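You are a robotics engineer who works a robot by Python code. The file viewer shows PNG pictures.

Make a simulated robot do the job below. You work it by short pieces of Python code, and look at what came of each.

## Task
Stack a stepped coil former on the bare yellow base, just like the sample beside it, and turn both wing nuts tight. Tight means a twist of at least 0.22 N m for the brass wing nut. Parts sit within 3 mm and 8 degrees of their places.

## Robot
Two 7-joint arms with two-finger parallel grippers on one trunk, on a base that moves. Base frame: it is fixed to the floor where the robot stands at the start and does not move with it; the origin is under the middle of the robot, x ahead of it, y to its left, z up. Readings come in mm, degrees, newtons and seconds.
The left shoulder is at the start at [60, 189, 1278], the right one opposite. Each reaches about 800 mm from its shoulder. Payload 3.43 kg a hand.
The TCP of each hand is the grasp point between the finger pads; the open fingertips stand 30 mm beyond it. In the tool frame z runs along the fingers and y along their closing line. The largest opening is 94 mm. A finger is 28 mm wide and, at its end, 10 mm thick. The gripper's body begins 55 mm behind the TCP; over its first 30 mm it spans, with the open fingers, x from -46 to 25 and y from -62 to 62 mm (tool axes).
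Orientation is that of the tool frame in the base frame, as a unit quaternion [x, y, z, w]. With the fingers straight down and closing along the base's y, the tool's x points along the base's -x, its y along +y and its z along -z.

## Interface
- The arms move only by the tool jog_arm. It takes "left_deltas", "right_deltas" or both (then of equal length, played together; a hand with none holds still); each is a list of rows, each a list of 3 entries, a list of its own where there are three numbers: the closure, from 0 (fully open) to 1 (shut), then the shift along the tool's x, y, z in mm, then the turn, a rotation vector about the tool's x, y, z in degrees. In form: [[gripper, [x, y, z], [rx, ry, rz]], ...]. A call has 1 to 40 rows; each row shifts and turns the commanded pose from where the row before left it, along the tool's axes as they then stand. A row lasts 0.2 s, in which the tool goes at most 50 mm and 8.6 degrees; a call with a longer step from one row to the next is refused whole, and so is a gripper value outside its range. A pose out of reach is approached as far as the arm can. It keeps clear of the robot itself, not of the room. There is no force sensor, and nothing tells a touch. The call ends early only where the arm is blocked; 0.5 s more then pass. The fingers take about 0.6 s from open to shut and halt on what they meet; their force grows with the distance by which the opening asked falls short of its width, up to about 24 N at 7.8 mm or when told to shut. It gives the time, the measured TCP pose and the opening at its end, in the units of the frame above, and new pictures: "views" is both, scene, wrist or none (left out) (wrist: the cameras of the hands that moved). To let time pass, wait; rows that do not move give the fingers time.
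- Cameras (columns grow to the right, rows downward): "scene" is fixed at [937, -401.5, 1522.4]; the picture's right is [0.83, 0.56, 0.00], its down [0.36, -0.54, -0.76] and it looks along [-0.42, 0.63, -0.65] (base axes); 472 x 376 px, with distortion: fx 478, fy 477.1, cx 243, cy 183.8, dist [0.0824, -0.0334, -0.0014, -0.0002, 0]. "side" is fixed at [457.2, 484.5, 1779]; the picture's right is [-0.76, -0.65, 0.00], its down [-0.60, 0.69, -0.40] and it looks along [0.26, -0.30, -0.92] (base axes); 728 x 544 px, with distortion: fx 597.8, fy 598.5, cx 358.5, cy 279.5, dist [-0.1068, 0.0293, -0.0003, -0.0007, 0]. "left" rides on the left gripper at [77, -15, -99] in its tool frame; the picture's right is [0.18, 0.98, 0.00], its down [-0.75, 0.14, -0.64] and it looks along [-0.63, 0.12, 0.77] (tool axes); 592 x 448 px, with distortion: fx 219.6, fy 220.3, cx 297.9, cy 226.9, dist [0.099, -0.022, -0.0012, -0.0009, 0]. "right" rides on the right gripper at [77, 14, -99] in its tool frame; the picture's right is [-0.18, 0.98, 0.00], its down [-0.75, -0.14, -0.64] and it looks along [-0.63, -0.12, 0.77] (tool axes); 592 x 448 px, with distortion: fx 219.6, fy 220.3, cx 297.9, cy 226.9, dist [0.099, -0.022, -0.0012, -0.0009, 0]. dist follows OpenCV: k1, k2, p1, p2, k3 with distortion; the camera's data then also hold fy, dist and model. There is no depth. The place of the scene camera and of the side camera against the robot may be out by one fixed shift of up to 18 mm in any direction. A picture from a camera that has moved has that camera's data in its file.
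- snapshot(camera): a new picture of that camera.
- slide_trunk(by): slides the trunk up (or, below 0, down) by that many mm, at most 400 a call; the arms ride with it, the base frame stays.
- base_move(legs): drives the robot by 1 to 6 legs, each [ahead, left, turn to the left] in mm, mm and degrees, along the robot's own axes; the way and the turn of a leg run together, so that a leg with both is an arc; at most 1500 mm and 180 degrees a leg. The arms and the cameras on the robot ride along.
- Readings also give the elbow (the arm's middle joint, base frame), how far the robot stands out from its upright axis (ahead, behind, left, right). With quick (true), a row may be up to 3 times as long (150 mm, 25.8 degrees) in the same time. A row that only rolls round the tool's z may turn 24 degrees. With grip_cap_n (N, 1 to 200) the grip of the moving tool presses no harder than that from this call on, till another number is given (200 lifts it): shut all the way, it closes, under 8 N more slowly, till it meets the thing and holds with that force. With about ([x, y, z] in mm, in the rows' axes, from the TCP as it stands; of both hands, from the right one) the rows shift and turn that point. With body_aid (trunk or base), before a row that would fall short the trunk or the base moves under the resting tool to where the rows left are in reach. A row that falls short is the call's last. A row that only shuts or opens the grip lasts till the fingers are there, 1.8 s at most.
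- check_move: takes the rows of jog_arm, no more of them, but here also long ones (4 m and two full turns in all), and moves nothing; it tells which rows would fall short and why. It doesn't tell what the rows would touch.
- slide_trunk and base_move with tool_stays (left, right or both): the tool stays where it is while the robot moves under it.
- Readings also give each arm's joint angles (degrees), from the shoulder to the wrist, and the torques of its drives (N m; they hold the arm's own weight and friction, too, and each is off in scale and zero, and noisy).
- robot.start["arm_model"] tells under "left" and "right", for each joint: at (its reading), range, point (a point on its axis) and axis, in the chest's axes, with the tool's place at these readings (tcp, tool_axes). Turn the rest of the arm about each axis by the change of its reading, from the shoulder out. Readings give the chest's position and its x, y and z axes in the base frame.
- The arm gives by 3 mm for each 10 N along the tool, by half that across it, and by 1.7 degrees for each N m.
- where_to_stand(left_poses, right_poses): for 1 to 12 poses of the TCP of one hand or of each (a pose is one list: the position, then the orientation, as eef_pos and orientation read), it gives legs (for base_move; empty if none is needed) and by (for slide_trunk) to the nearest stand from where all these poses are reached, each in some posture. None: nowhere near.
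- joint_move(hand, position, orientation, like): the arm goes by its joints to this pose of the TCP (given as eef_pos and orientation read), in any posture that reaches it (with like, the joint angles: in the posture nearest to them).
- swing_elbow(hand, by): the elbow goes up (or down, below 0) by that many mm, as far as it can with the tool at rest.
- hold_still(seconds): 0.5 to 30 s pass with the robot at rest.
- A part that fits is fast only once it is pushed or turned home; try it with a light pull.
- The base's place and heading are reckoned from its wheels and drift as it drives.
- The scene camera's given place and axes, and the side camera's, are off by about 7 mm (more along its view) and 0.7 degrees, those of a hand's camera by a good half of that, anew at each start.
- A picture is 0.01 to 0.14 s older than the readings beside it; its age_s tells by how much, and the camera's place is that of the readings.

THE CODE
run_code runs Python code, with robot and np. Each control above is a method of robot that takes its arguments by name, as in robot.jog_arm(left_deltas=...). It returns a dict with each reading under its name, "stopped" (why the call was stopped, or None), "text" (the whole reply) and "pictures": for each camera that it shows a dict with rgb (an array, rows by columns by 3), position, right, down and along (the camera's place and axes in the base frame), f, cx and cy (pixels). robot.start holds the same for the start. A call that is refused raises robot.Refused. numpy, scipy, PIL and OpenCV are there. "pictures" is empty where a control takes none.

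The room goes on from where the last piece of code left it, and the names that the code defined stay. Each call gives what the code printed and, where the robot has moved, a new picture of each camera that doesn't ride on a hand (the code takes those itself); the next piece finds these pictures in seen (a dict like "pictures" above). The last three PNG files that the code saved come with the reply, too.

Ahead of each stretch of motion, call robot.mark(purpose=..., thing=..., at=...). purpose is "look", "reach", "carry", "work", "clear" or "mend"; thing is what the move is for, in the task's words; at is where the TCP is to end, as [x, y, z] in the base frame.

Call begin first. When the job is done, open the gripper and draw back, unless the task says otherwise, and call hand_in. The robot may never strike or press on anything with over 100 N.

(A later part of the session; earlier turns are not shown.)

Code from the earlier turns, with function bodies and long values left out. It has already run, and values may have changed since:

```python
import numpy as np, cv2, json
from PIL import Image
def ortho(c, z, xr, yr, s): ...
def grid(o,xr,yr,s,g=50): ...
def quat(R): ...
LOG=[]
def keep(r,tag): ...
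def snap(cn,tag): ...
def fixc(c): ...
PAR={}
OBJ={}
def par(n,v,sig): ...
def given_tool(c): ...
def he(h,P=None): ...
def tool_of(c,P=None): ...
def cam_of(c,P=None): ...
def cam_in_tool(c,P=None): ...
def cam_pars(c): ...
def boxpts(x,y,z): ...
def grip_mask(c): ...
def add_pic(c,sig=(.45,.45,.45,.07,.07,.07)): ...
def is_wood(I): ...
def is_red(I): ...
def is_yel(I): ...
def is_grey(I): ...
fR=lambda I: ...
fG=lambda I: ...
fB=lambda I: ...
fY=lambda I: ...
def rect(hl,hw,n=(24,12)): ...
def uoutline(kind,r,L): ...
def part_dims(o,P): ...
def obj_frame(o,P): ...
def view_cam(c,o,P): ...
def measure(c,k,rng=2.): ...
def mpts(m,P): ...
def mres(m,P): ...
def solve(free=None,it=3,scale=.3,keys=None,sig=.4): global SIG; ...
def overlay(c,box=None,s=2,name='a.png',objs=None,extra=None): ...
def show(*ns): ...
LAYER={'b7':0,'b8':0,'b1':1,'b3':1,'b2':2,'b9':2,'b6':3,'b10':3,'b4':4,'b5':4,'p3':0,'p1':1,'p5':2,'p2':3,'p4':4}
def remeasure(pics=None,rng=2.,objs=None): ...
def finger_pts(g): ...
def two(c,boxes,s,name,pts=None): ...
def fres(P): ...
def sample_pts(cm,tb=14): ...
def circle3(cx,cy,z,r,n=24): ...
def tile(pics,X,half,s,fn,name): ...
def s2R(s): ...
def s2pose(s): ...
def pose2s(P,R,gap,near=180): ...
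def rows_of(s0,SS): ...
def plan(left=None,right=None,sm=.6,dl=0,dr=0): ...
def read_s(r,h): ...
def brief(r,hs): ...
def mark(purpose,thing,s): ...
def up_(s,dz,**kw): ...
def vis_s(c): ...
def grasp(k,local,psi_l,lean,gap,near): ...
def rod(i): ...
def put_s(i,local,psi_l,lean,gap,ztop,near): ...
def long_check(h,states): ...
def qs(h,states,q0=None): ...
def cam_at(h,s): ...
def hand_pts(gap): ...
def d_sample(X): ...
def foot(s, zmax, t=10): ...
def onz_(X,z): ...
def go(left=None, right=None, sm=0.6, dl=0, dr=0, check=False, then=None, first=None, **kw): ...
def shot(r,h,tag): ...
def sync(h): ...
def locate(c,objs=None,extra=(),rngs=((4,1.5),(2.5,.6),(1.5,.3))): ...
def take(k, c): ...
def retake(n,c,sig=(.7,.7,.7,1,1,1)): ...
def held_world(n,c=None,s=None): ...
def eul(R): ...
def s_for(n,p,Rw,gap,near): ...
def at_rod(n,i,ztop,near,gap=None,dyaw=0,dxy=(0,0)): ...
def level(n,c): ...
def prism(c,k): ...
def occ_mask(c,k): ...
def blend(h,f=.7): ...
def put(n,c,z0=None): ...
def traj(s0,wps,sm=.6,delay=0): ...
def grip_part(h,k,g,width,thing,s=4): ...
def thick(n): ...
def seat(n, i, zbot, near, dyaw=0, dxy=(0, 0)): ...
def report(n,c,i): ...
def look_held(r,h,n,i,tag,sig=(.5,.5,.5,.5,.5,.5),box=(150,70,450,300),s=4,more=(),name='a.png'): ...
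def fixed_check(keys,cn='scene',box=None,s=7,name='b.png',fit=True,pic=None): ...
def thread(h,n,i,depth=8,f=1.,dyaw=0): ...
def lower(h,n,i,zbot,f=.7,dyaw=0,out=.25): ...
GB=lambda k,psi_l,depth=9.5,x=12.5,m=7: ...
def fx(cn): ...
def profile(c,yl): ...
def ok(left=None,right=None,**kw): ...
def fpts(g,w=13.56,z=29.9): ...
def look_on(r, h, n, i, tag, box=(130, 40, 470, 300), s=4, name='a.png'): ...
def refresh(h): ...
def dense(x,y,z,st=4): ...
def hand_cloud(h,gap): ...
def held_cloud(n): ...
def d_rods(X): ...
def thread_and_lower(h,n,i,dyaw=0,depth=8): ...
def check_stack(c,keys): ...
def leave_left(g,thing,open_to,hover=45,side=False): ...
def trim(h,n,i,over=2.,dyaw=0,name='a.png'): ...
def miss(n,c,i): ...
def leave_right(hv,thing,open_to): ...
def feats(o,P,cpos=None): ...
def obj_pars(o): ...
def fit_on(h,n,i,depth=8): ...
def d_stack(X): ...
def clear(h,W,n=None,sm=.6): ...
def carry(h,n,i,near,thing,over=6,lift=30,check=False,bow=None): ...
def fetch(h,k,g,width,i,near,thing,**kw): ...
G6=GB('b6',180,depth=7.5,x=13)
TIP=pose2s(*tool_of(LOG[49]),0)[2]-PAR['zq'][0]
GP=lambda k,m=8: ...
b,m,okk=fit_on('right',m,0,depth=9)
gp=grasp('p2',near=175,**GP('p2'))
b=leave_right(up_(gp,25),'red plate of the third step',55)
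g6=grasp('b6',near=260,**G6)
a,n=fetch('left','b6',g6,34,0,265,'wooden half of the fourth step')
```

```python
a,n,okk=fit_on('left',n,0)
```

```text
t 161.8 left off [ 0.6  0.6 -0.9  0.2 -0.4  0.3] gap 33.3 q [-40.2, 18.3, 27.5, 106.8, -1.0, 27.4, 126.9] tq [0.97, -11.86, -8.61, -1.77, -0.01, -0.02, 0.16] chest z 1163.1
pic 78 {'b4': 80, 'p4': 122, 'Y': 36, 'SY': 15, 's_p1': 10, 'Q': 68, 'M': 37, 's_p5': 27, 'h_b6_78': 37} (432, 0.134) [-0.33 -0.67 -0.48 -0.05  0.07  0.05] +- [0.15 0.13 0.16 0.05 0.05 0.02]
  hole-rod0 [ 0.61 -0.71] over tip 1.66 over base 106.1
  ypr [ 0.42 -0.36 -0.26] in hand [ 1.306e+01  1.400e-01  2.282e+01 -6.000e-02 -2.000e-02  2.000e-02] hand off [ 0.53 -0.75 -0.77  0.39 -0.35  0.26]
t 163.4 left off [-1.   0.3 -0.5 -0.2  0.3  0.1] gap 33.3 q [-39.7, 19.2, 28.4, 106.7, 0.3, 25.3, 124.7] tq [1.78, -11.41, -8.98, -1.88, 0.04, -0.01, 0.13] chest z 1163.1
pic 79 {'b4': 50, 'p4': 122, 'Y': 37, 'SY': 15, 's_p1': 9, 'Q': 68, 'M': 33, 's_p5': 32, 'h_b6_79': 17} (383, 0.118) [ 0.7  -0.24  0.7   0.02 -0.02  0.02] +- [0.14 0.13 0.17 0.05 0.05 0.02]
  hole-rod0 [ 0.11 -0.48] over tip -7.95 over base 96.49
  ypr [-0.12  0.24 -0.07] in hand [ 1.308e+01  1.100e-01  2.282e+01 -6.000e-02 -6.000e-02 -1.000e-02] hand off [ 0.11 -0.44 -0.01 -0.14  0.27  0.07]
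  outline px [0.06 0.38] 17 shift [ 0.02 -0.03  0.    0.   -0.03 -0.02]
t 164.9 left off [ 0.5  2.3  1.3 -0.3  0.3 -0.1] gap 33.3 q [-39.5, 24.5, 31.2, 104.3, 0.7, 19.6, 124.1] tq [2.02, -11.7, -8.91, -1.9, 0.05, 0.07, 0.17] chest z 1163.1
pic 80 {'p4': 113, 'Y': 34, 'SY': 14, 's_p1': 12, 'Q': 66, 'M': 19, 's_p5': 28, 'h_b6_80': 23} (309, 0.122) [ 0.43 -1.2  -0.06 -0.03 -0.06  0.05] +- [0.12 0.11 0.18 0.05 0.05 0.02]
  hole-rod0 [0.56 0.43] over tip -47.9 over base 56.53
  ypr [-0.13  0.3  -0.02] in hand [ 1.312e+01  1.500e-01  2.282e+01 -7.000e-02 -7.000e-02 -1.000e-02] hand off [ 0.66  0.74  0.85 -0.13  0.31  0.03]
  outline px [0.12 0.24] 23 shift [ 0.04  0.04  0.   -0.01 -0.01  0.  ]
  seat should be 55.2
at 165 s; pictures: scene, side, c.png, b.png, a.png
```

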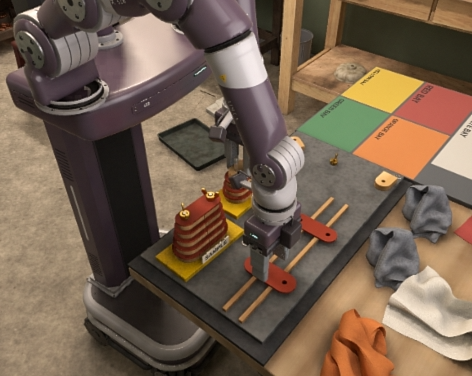

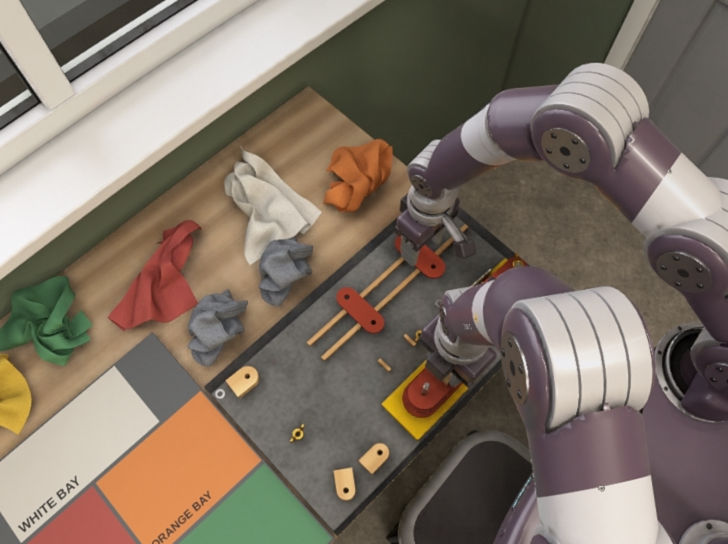

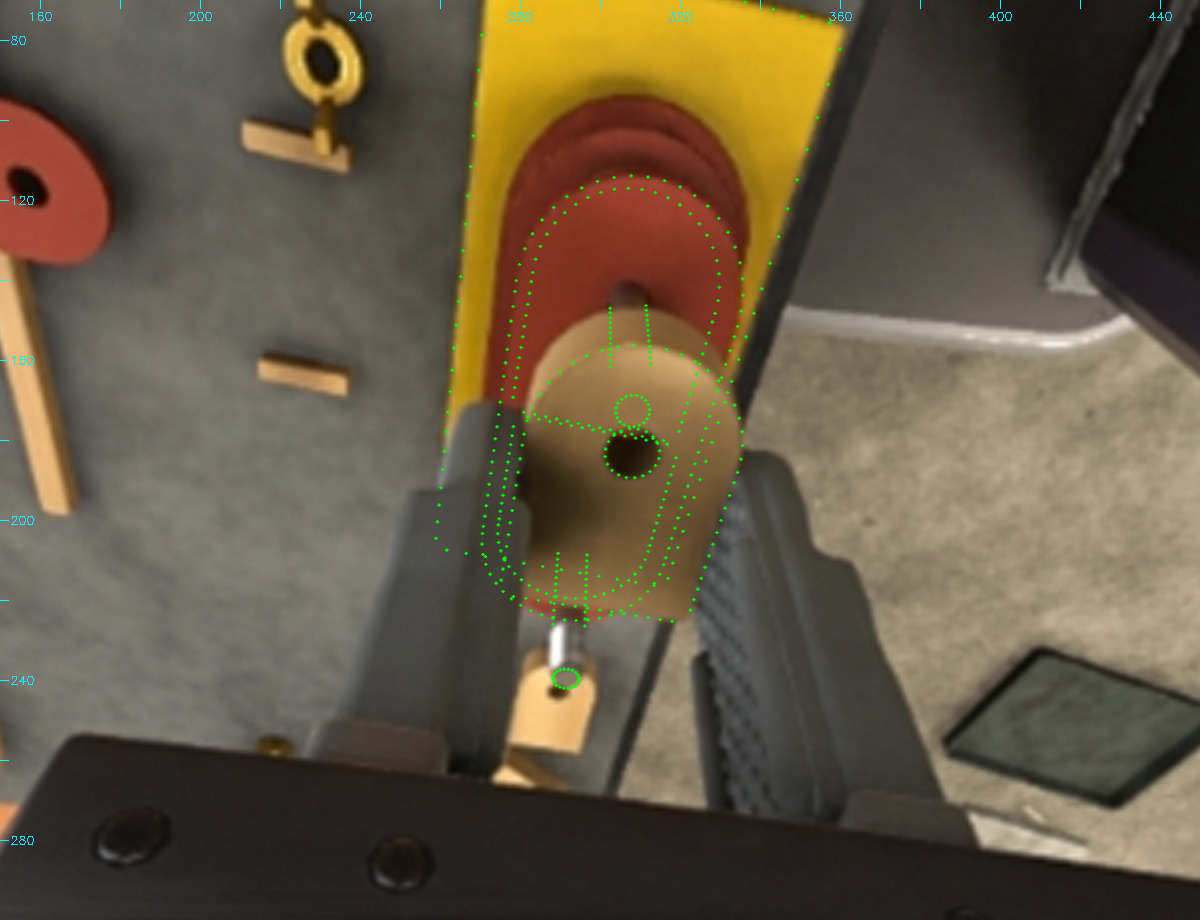

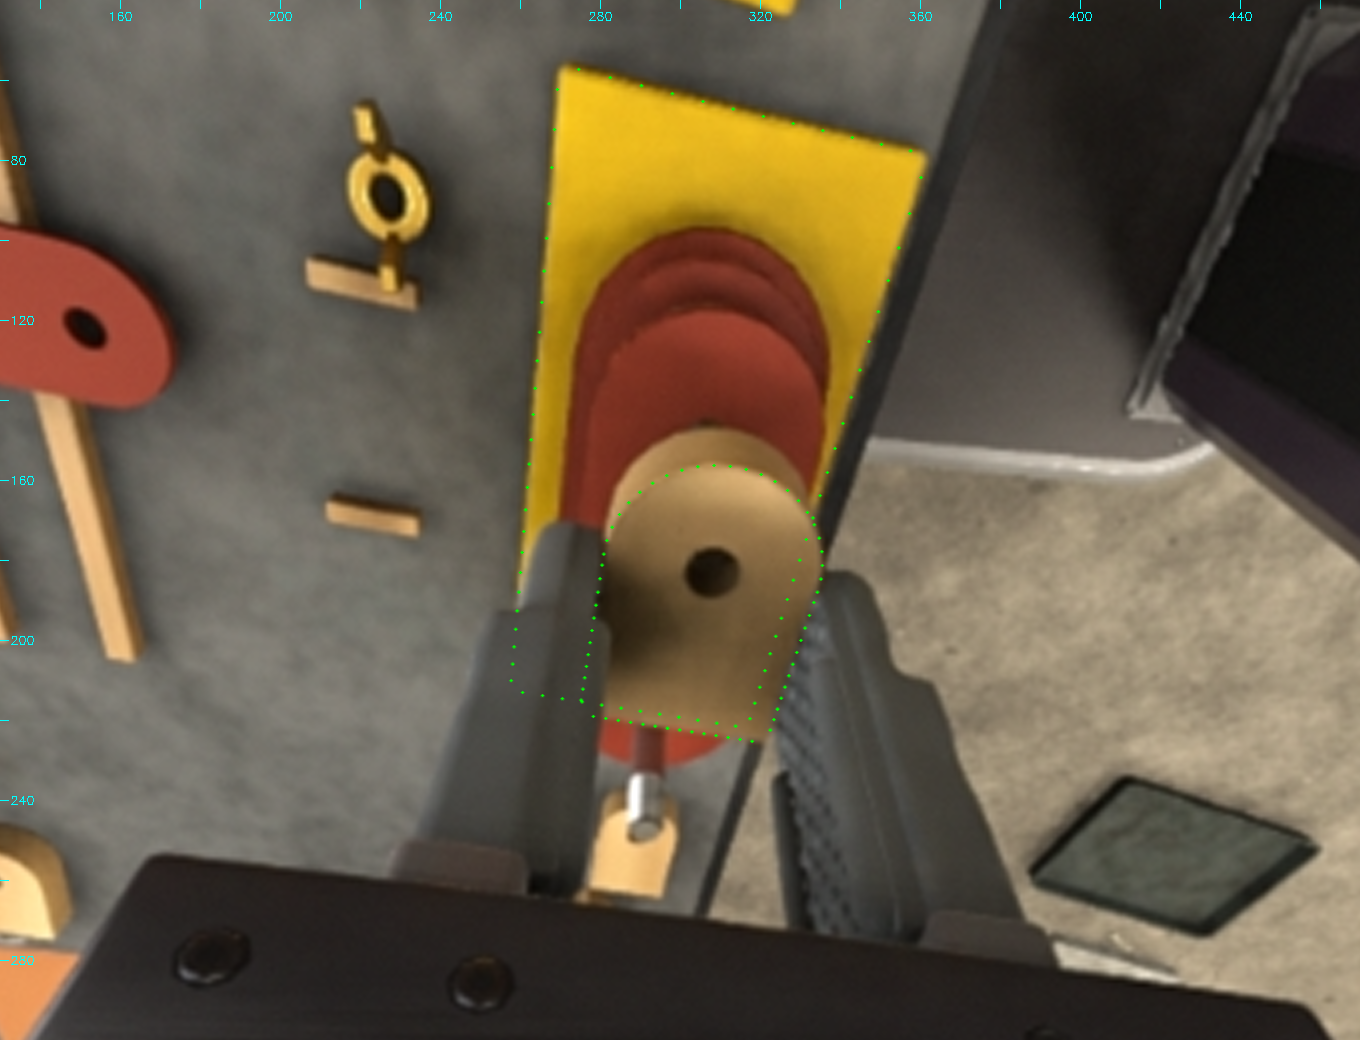

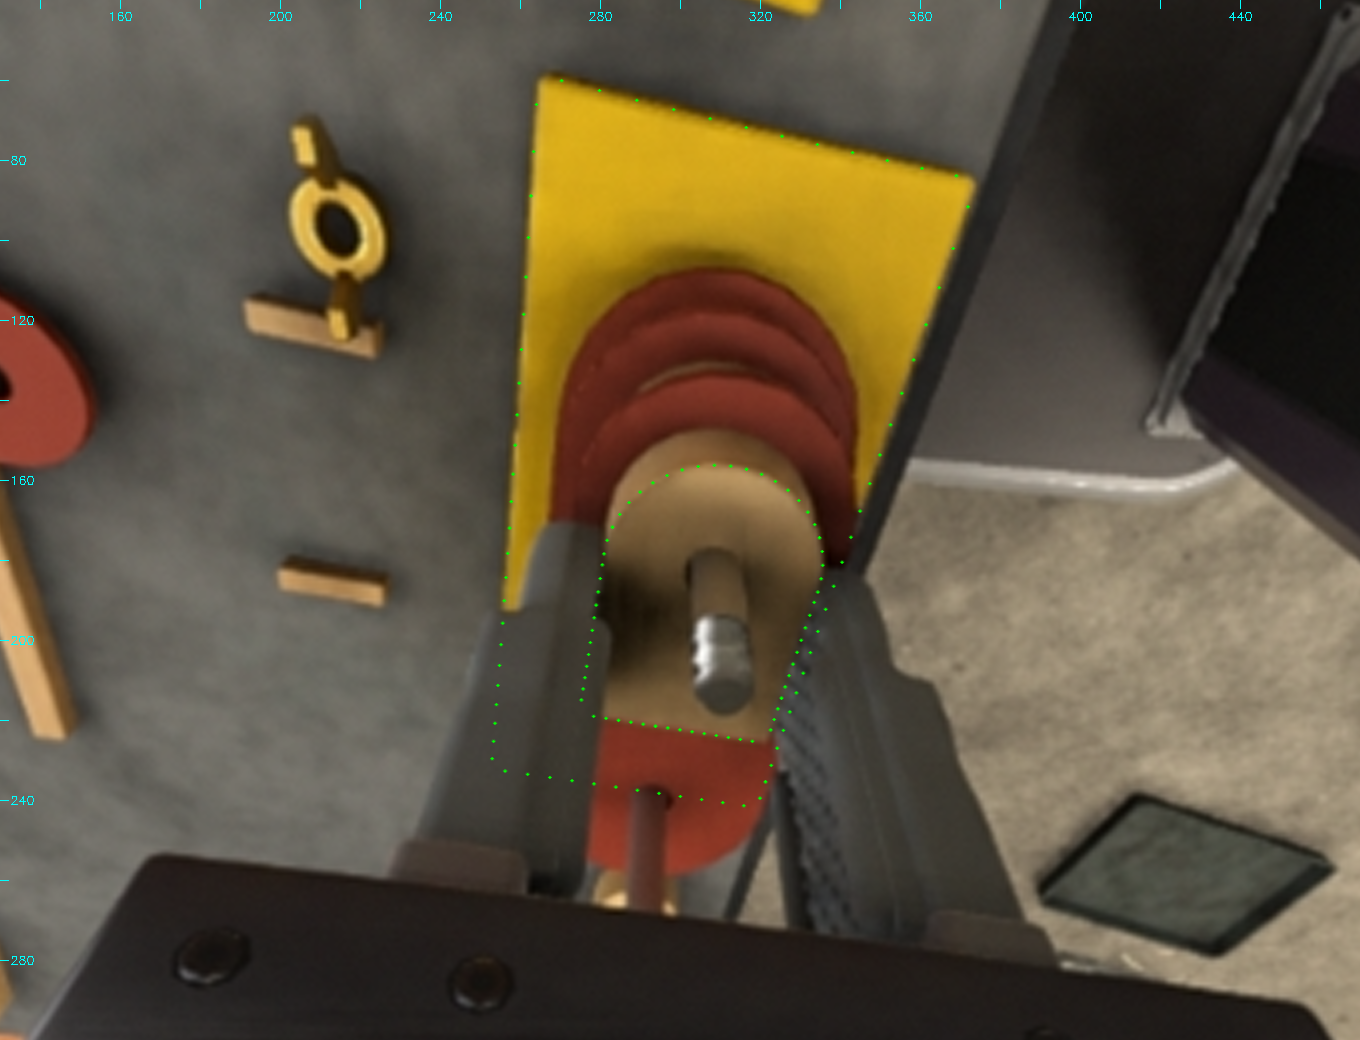

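```python
put(n,a)
ims=[grid(ortho(cam_of(LOG[i]),z,(700,860),(340,520),3),(700,860),(340,520),3,20) for z in (820,850) for i in (11,3)]
Image.fromarray(np.vstack([np.hstack(ims[:2]),np.hstack(ims[2:])])).save('a.png')
G10=GB('b10',180,depth=7.5,x=13); g10=grasp('b10',near=260,**G10); print(g10.round(1))
a=leave_left(g10,'wooden half of the fourth step',41,hover=45)
overlay(a,None,2,'b.png',extra=cam_of(a).proj(onz_(foot(g10,PAR['zb'][0]),PAR['zb'][0])))
```

```text
[756.4 423.7 822.2 261.2   0.    0.   41. ]
clearance [ 16.  16.  16.  16.  16.  14.  19.  18.  17.  22.  32.  47.  64.  81.
  99. 113. 126. 137. 143. 151. 159. 169. 179. 189.] 73.0
t 168.9 left off [ 0.4  1.1 -0.   0.2 -0.1 -0.1] gap 41.5 q [-0.4, 55.1, 15.4, 65.5, -0.1, 43.9, 81.7] tq [1.19, -17.13, -10.22, -3.07, 0.0, 0.03, 0.23] chest z 1162.1
pic 81 {'b10': 82, 'b5': 24, 'M': 34} (140, 0.069) [ 1.03 -0.04  0.07  0.   -0.   -0.02] +- [0.08 0.12 0.22 0.08 0.06 0.03]
hand off [ 1.5   1.12 -0.25  0.13 -0.02 -0.  ]
at 169 s; pictures: scene, side, a.png, b.png
```

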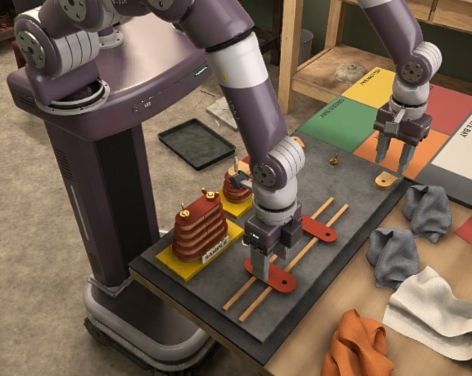

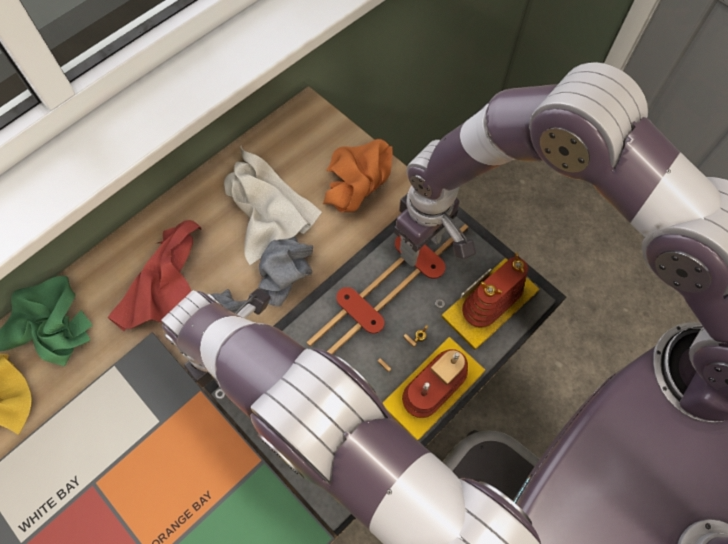

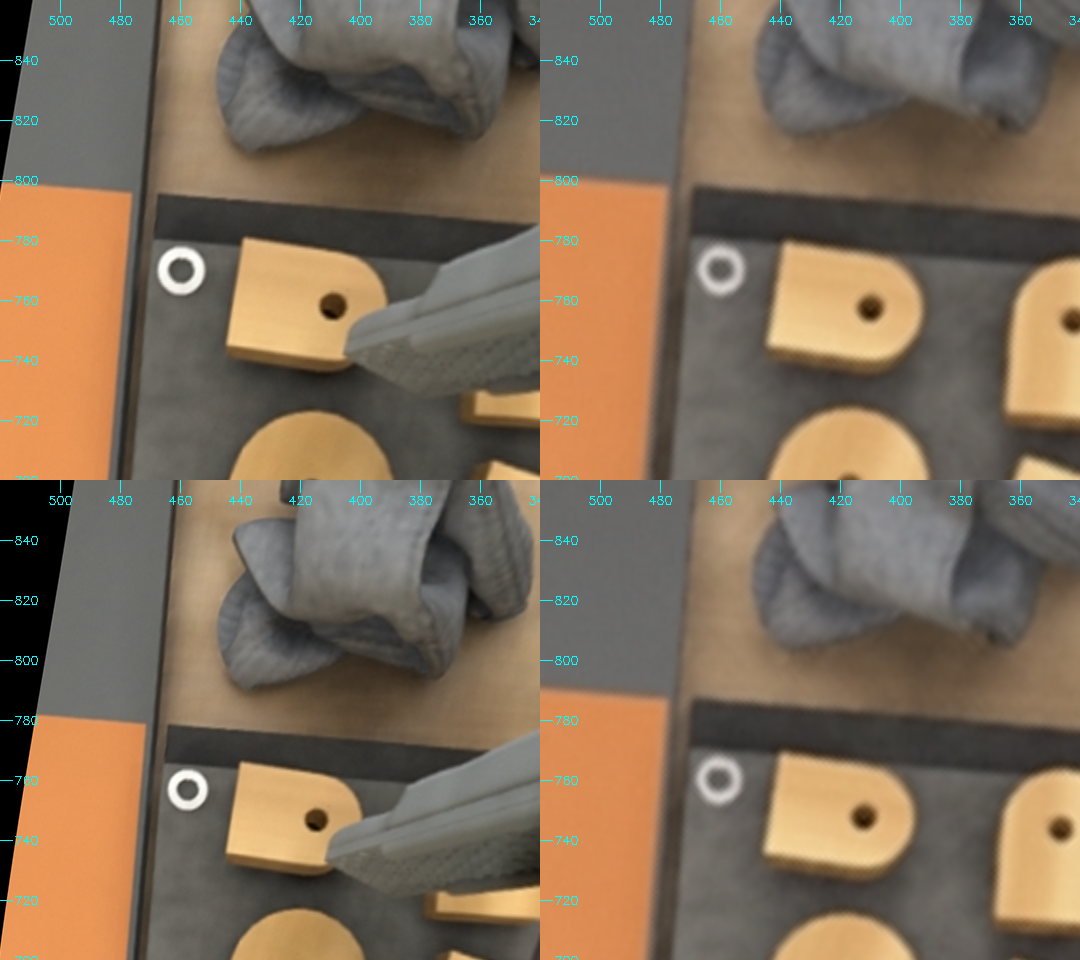

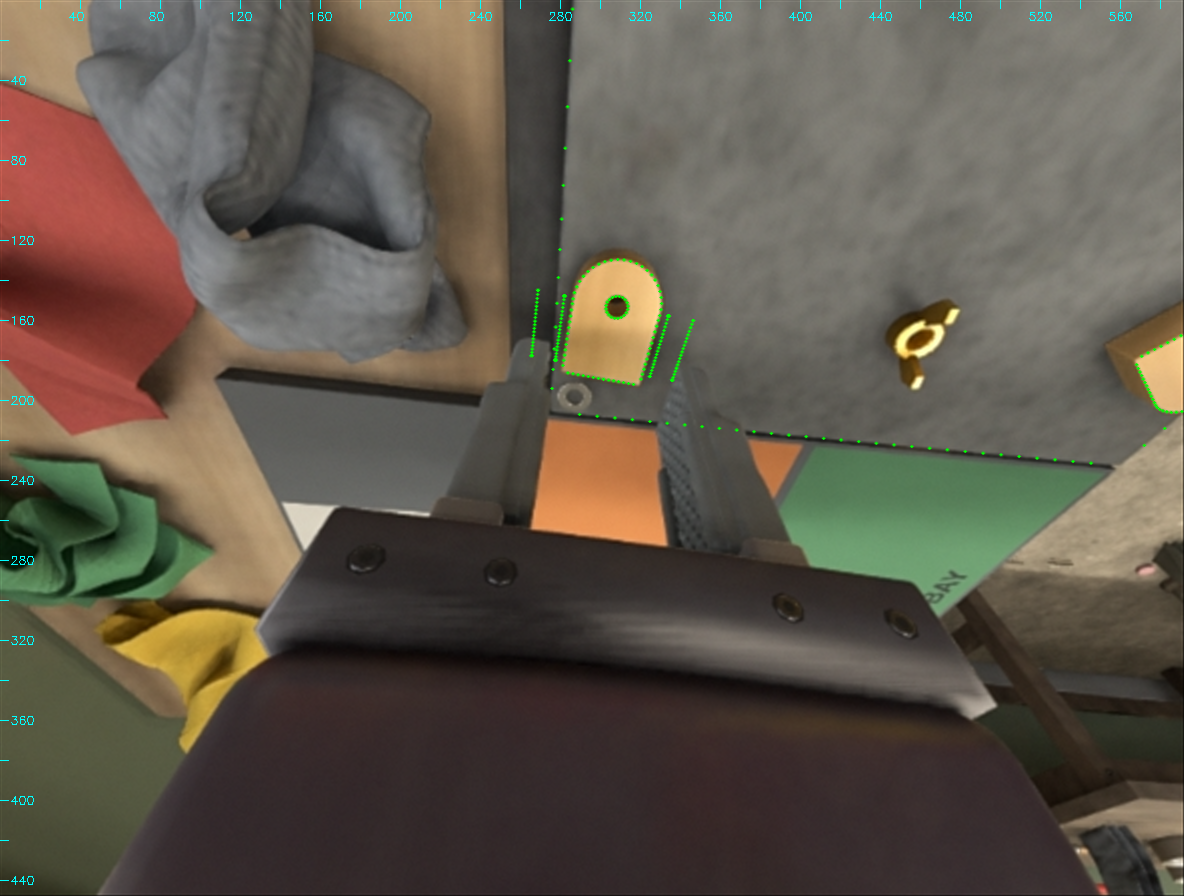

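```python
import inspect
g10=grasp('b10',near=261,**G10); print(g10.round(1))
a,n=fetch('left','b10',g10,34,1,85,'wooden half of the fourth step')
print('miss',miss(n,a,1))
```

```text
[756.4 423.7 822.2 261.2   0.    0.   41. ]
t 171.3 left off [-1.7  0.7 -0.5  0.2 -0.1 -0.1] gap 33.4 q [-0.5, 60.6, 16.5, 62.7, -0.2, 40.1, 81.9] tq [1.55, -17.34, -10.7, -2.62, 0.08, 0.02, 0.19] chest z 1162.1
pic 82 {'M': 31, 'h_b10_82': 49} (80, 0.114) [ 0.24 -0.14 -0.09 -0.   -0.01  0.01] +- [0.23 0.51 0.54 0.08 0.08 0.07]
part [753.41 411.15 830.05] [8.116e+01 7.000e-02 1.000e-02] was [754.41 410.88  81.18] [829.65] hand off [-1.04  0.18 -0.4   0.18 -0.09 -0.03]
via 0.55 clearance rods, sample, stack [ 19.3 134.1  54.1]
t 177.2 left off [-1.3  0.1  1.7  0.1  0.1  0.2] gap 33.4 q [-34.3, 15.6, 27.4, 112.0, 0.4, 25.1, -60.7] tq [0.95, -10.42, -8.78, -1.83, 0.05, 0.11, 0.19] chest z 1165.9
pic 83 {'p2': 22, 'p4': 123, 'Y': 35, 'R': 9, 'SY': 9, 's_p1': 8, 'Q': 89, 'M': 39, 's_p5': 30, 'h_b10_83': 34} (398, 0.133) [-0.01  1.05  0.34 -0.01 -0.01 -0.05] +- [0.15 0.16 0.22 0.05 0.05 0.03]
  hole-rod1 [-0.6   1.42] over tip 6.93 over base 111.36
  ypr [ 0.05  0.03 -0.39] in hand [ 1.293e+01  1.900e-01  2.178e+01  9.000e-02  3.000e-02 -2.000e-02] hand off [-0.71  1.38  1.03  0.03  0.01  0.3 ]
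miss 1.5440015981905548
at 177 s; pictures: scene, side, a.png, c.png
```

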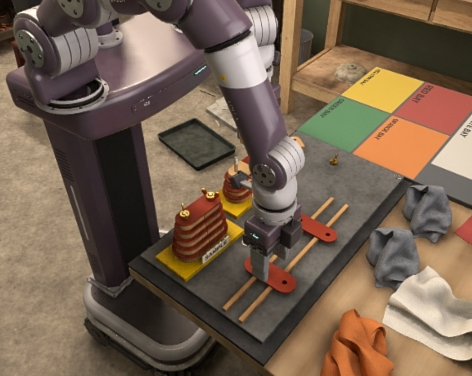

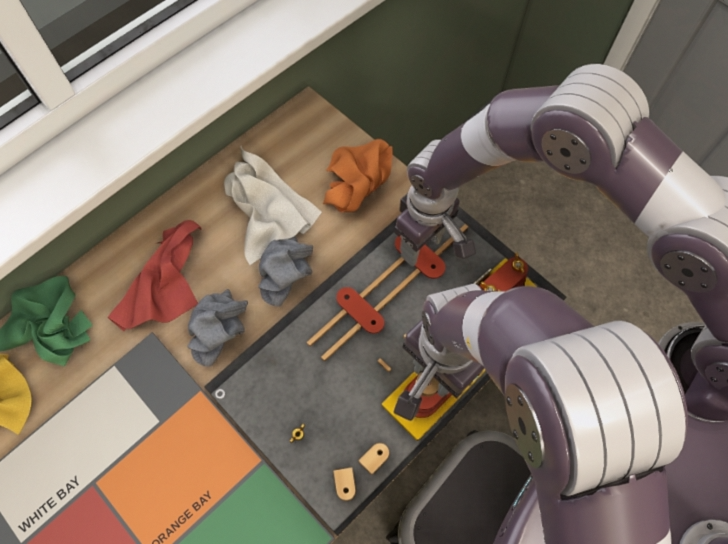

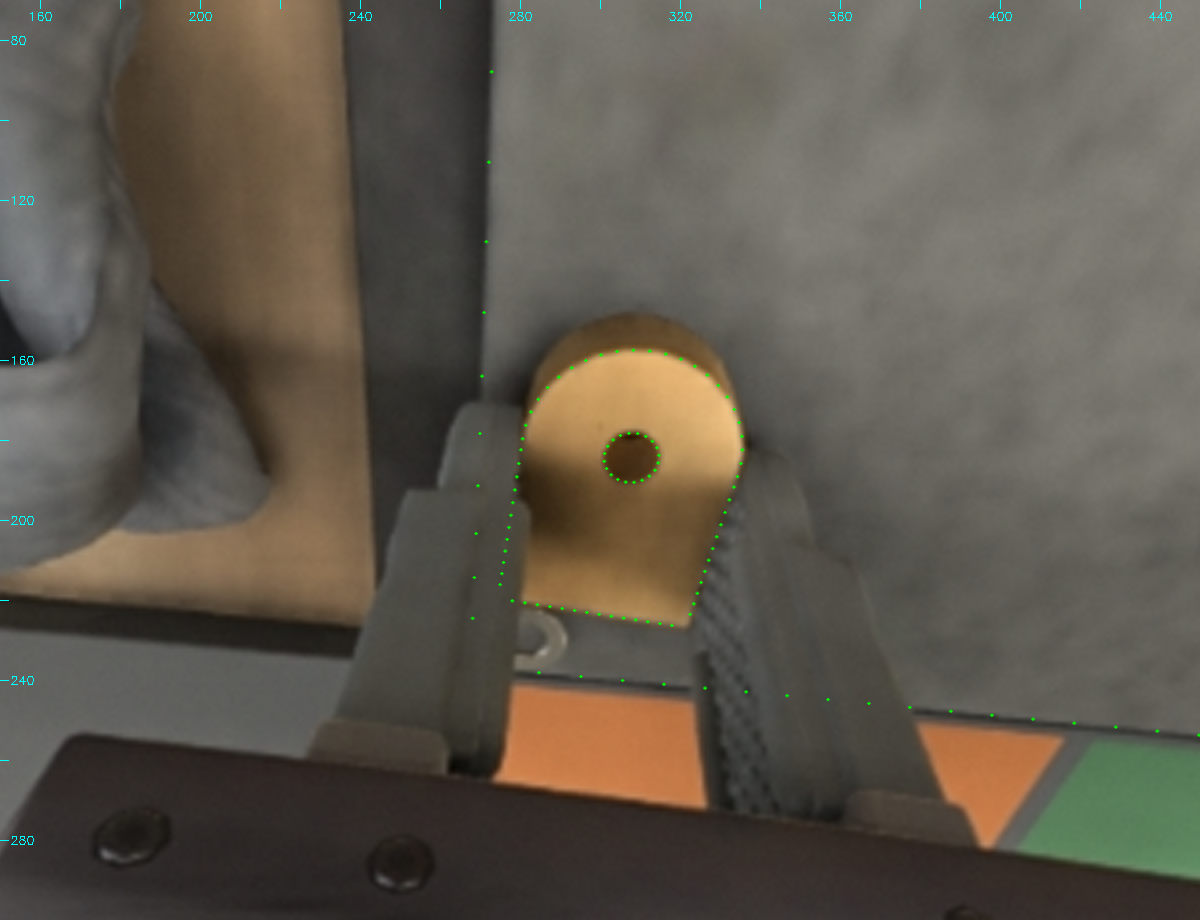

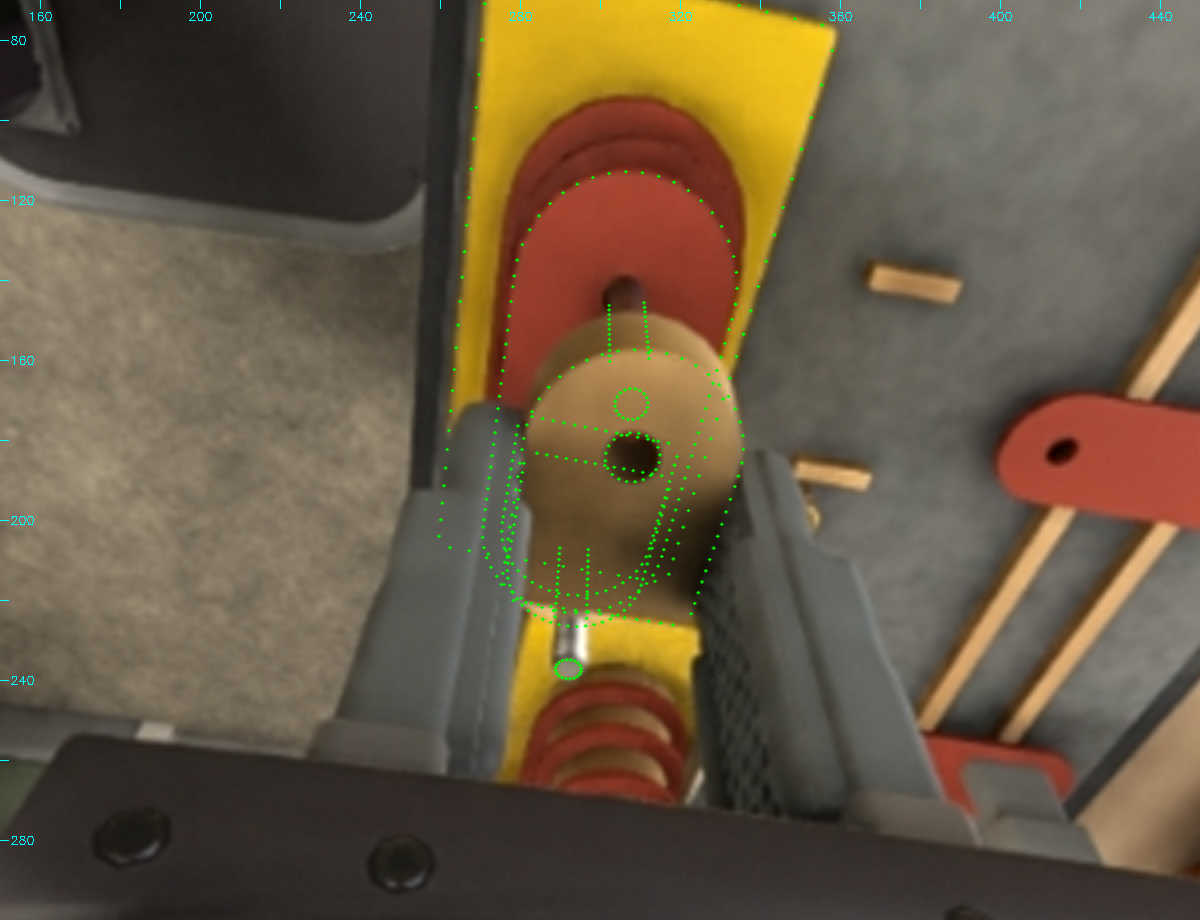

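```python
a,n,ok=fit_on('left',n,1); print(ok)
```

```text
t 178.6 left off [-1.7 -1.3  0.1  0.  -0.1 -0.3] gap 33.4 q [-34.8, 16.0, 27.9, 111.9, -0.3, 23.6, -59.6] tq [1.46, -10.77, -8.54, -1.64, 0.02, 0.04, 0.14] chest z 1165.9
pic 84 {'p2': 22, 'p4': 123, 'Y': 37, 's_p3': 8, 'Q': 88, 'M': 36, 's_p5': 30, 'h_b10_84': 33} (377, 0.119) [ 0.54  0.52 -0.32  0.    0.03  0.03] +- [0.15 0.15 0.25 0.05 0.06 0.03]
  hole-rod1 [-0.07 -0.62] over tip 1.76 over base 106.19
  ypr [ 0.09 -0.04  0.17] in hand [ 1.294e+01  2.500e-01  2.182e+01  1.200e-01  5.000e-02 -2.000e-02] hand off [-0.12 -0.62 -0.69  0.09 -0.06 -0.2 ]
t 180.4 left off [-0.9 -0.8 -0.1  0.  -0.1 -0.2] gap 33.4 q [-34.5, 17.2, 28.7, 111.5, -0.2, 22.0, -59.9] tq [1.89, -10.63, -8.52, -1.82, 0.01, 0.16, 0.13] chest z 1165.9
pic 85 {'p2': 24, 'p4': 123, 'Y': 37, 'SY': 8, 's_p3': 10, 's_p1': 10, 'Q': 87, 'M': 37, 's_p5': 28, 's_b6': 8, 'h_b10_85': 17} (389, 0.124) [0.32 0.29 0.46 0.03 0.03 0.02] +- [0.14 0.14 0.22 0.05 0.05 0.03]
  hole-rod1 [0.34 0.54] over tip -7.71 over base 96.73
  ypr [0.09 0.05 0.1 ] in hand [12.95  0.34 21.84  0.17  0.14 -0.05] hand off [ 0.26  0.52  0.32  0.05 -0.04 -0.16]
  outline px [0.1  0.24] 17 shift [ 0.01  0.09  0.02  0.05  0.09 -0.03]
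t 182.0 left off [-2.3 -0.1  0.7 -0.3  0.1 -0. ] gap 33.4 q [-34.6, 23.0, 31.9, 108.8, -0.4, 15.9, -60.1] tq [1.81, -11.19, -8.82, -1.18, 0.15, 0.05, 0.16] chest z 1165.9
pic 86 {'p4': 119, 'Y': 33, 's_p3': 9, 'Q': 84, 'M': 29, 's_p5': 18, 's_b6': 11, 'h_b10_86': 15} (318, 0.118) [ 0.58 -0.21 -0.36  0.    0.07 -0.06] +- [0.08 0.11 0.18 0.05 0.04 0.03]
  hole-rod1 [0.05 0.25] over tip -48.86 over base 55.57
  ypr [-0.4   0.15 -0.02] in hand [12.97  0.33 21.85  0.18  0.15 -0.05] hand off [-0.05 -0.03 -0.06 -0.4   0.13  0.01]
  outline px [0.11 0.5 ] 15 shift [ 0.02 -0.01  0.01  0.01  0.02  0.  ]
  seat should be 55.2
True
at 182 s; pictures: scene, side, c.png, b.png, a.png
```

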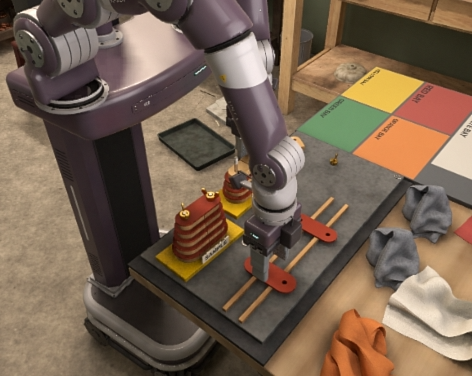

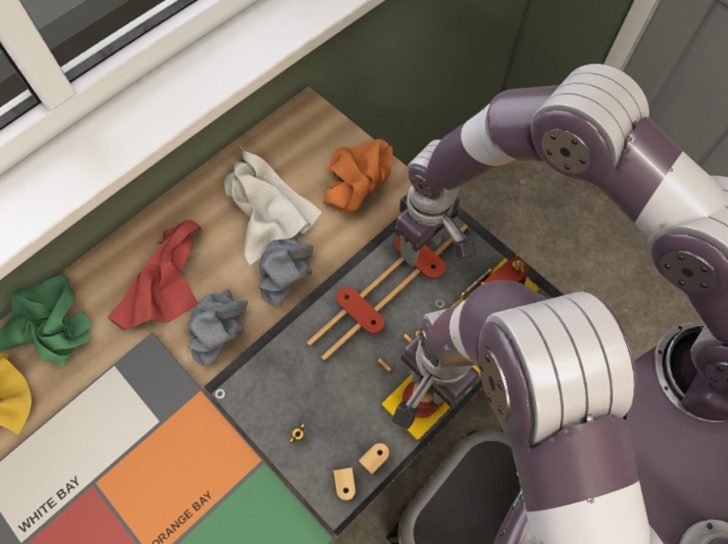

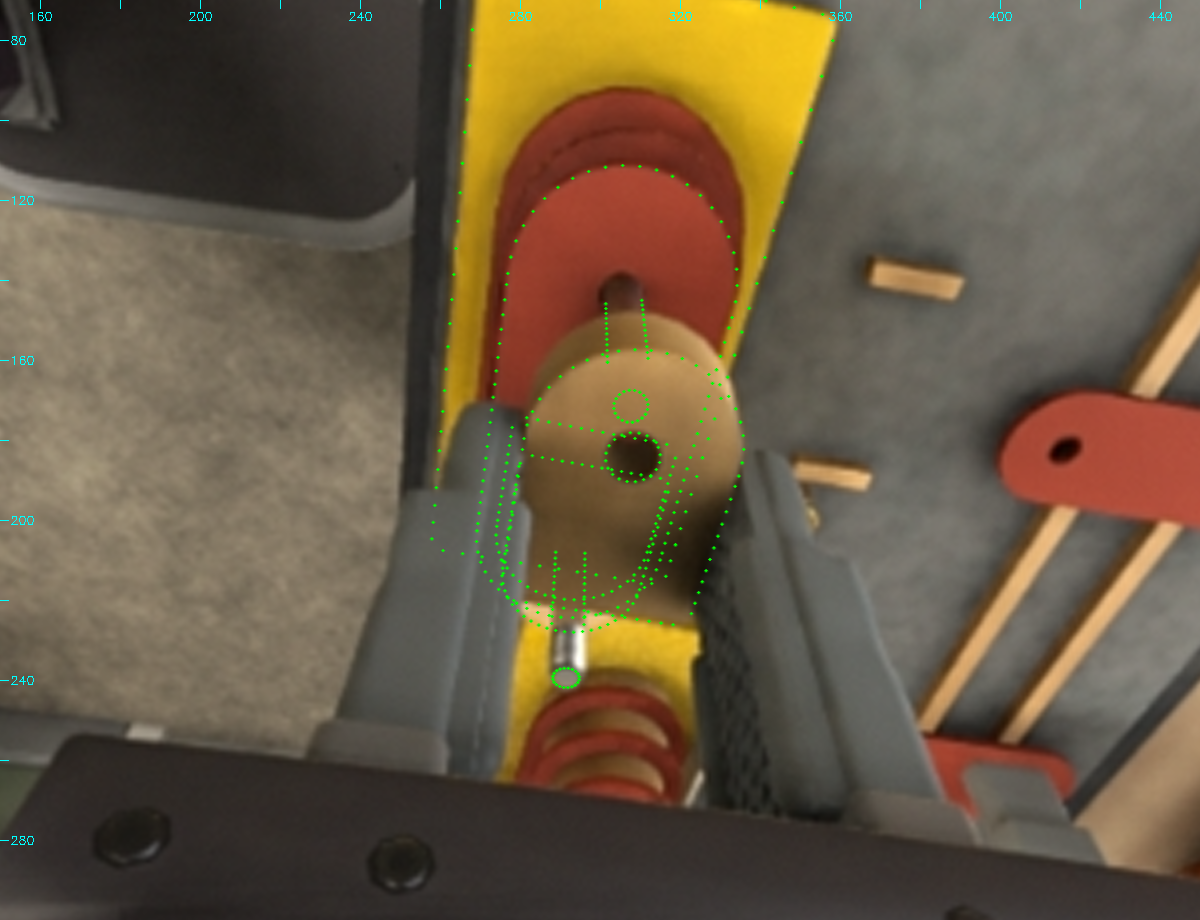

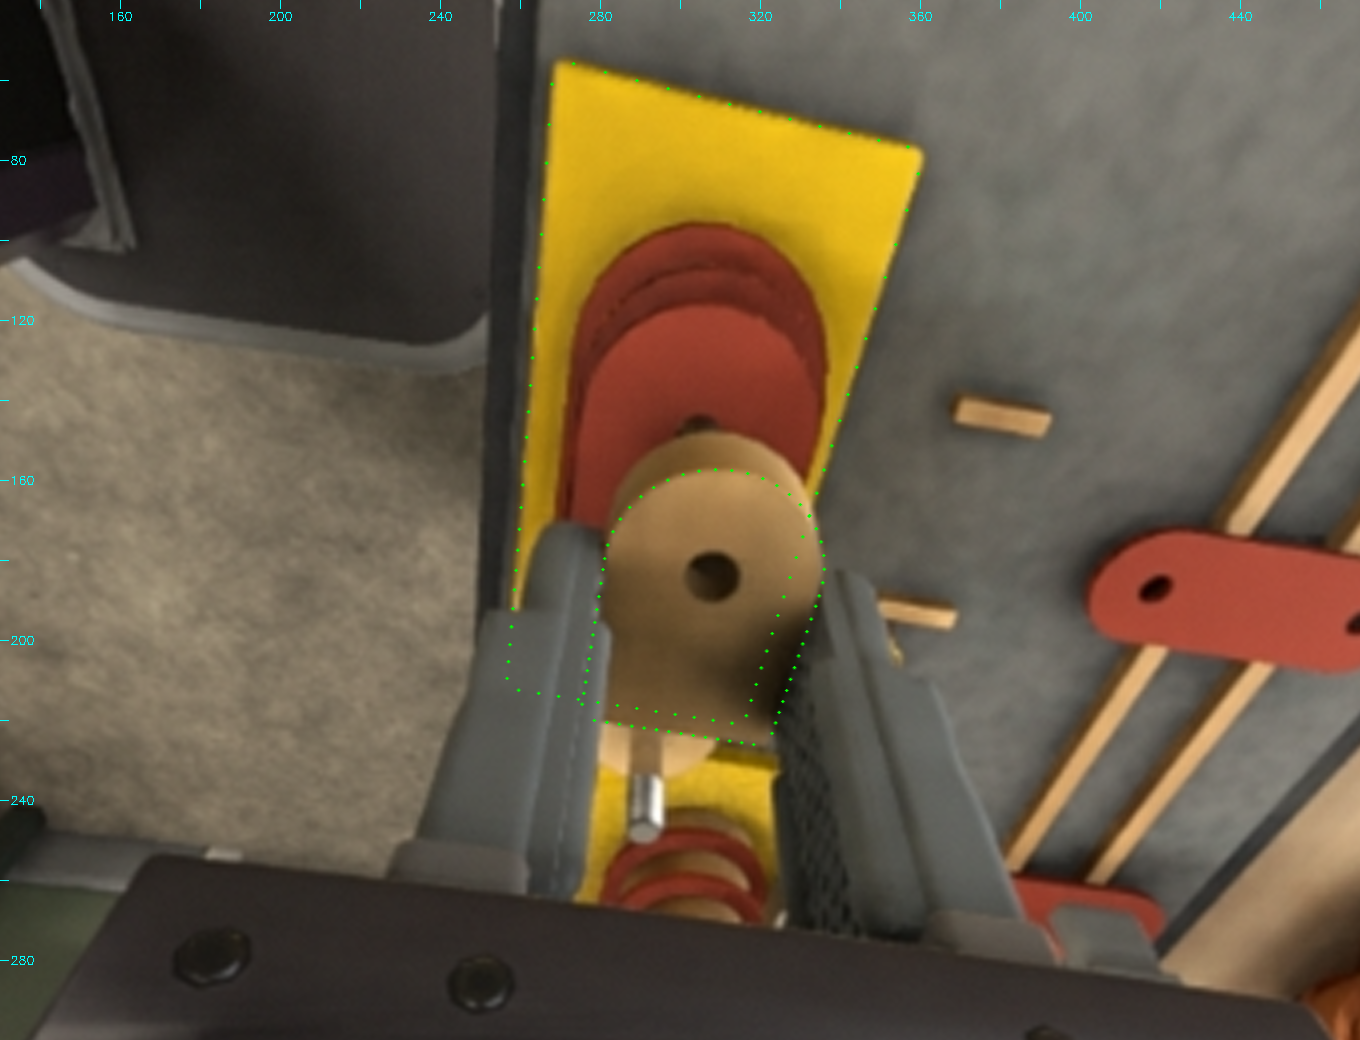

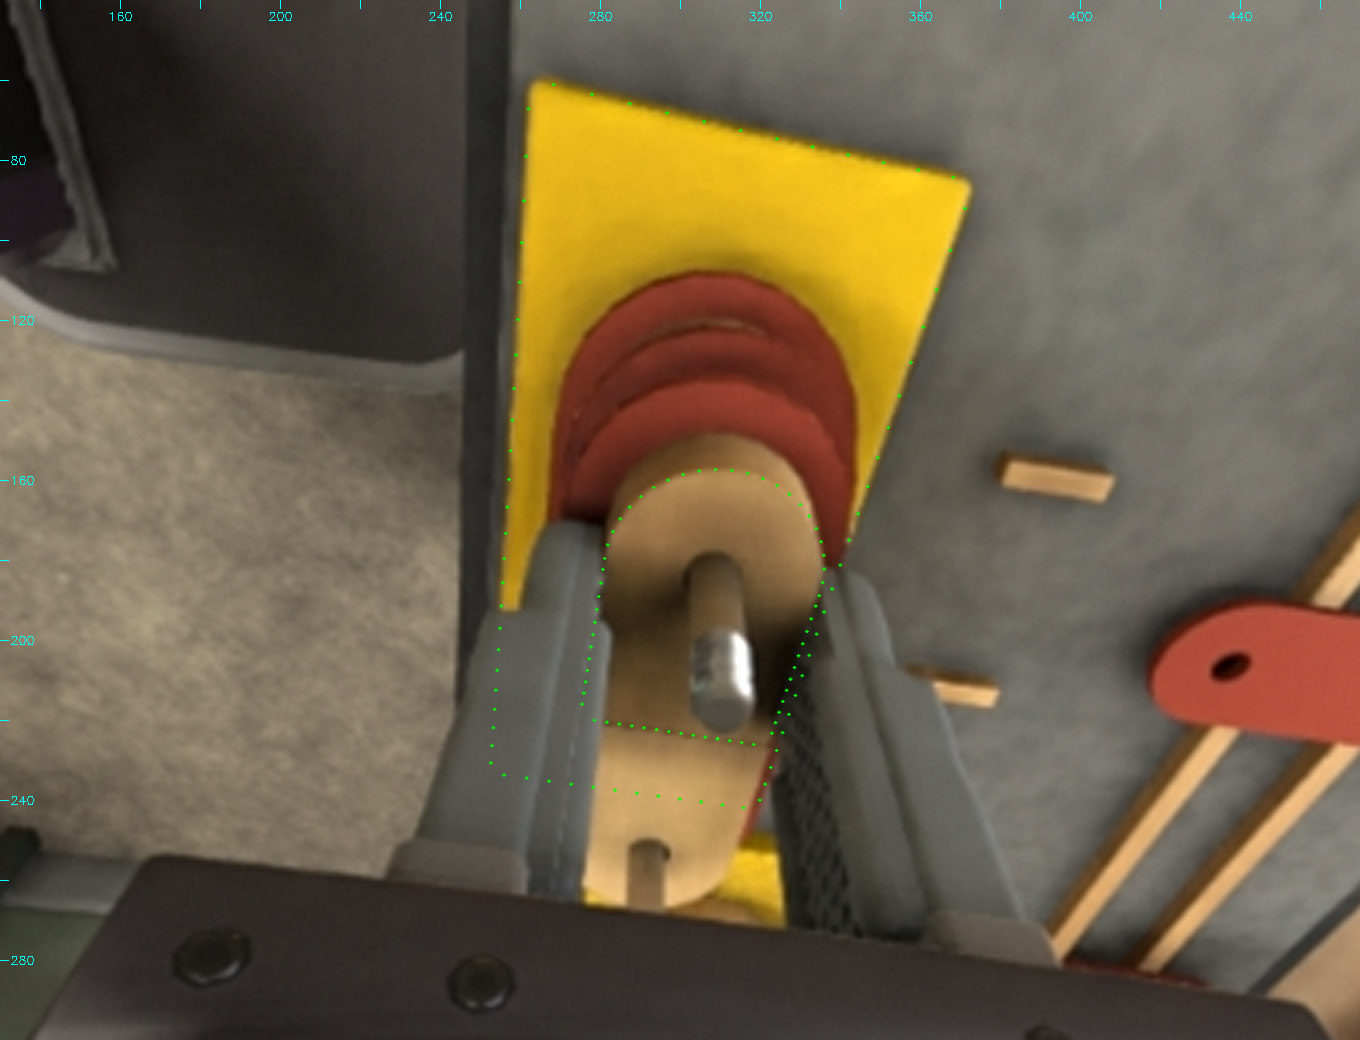

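```python
put(n,a)
G4=GB('b4',0,depth=7.5,x=13); g4=grasp('b4',near=85,**G4); print(PAR['b4'],PAR['b5'],g4.round(1))
qs('left',[up_(g4,45),g4])
a=leave_left(g4,'wooden half of the fifth step',41,side=True)
overlay(a,(130,40,470,300),4,'a.png'); show('b4','b5')
```

```text
[516.20020316 362.45908123  85.2738819 ] [518.45830491 438.3437919  -39.94170384] [517.3 375.4 822.2  85.3   0.    0.   35. ]
left [517. 375. 867.  85.   0.] q [-11.  35.  15. 130.   8.   1. -92.] 0.0 elbow [ 481.  382. 1372.] wrist [ 517.  376. 1102.]
left [517. 375. 822.  85.   0.] q [-11.  45.  15. 126.  -1.  -6. -83.] 0.0 elbow [ 511.  376. 1330.] wrist [ 517.  376. 1057.]
clearance [16. 16. 16. 16. 16. 16. 17. 21. 28. 38. 49. 51. 54. 59. 67. 68.] 104.0
t 184.8 left off [-0.1 -0.3  0.7 -0.4 -0.2  0.2] gap 35.3 q [-11.2, 20.1, 38.1, 115.9, 1.0, 5.9, -84.9] tq [0.98, -9.81, -7.98, -0.87, 0.11, -0.01, 0.09] chest z 1165.9
pic 87 {'b4': 82, 'b5': 82, 's_p3': 8, 'Q': 34, 'M': 22} (228, 0.105) [-0.04  0.95 -0.58  0.02  0.02 -0.02] +- [0.07 0.08 0.13 0.07 0.05 0.04]
hand off [-0.08  1.05 -0.52 -0.36 -0.11  0.18]
b4 [516.2  362.46  85.27] +- 
b5 [518.46 438.34 -39.94] +-
at 185 s; pictures: scene, side, a.png
```

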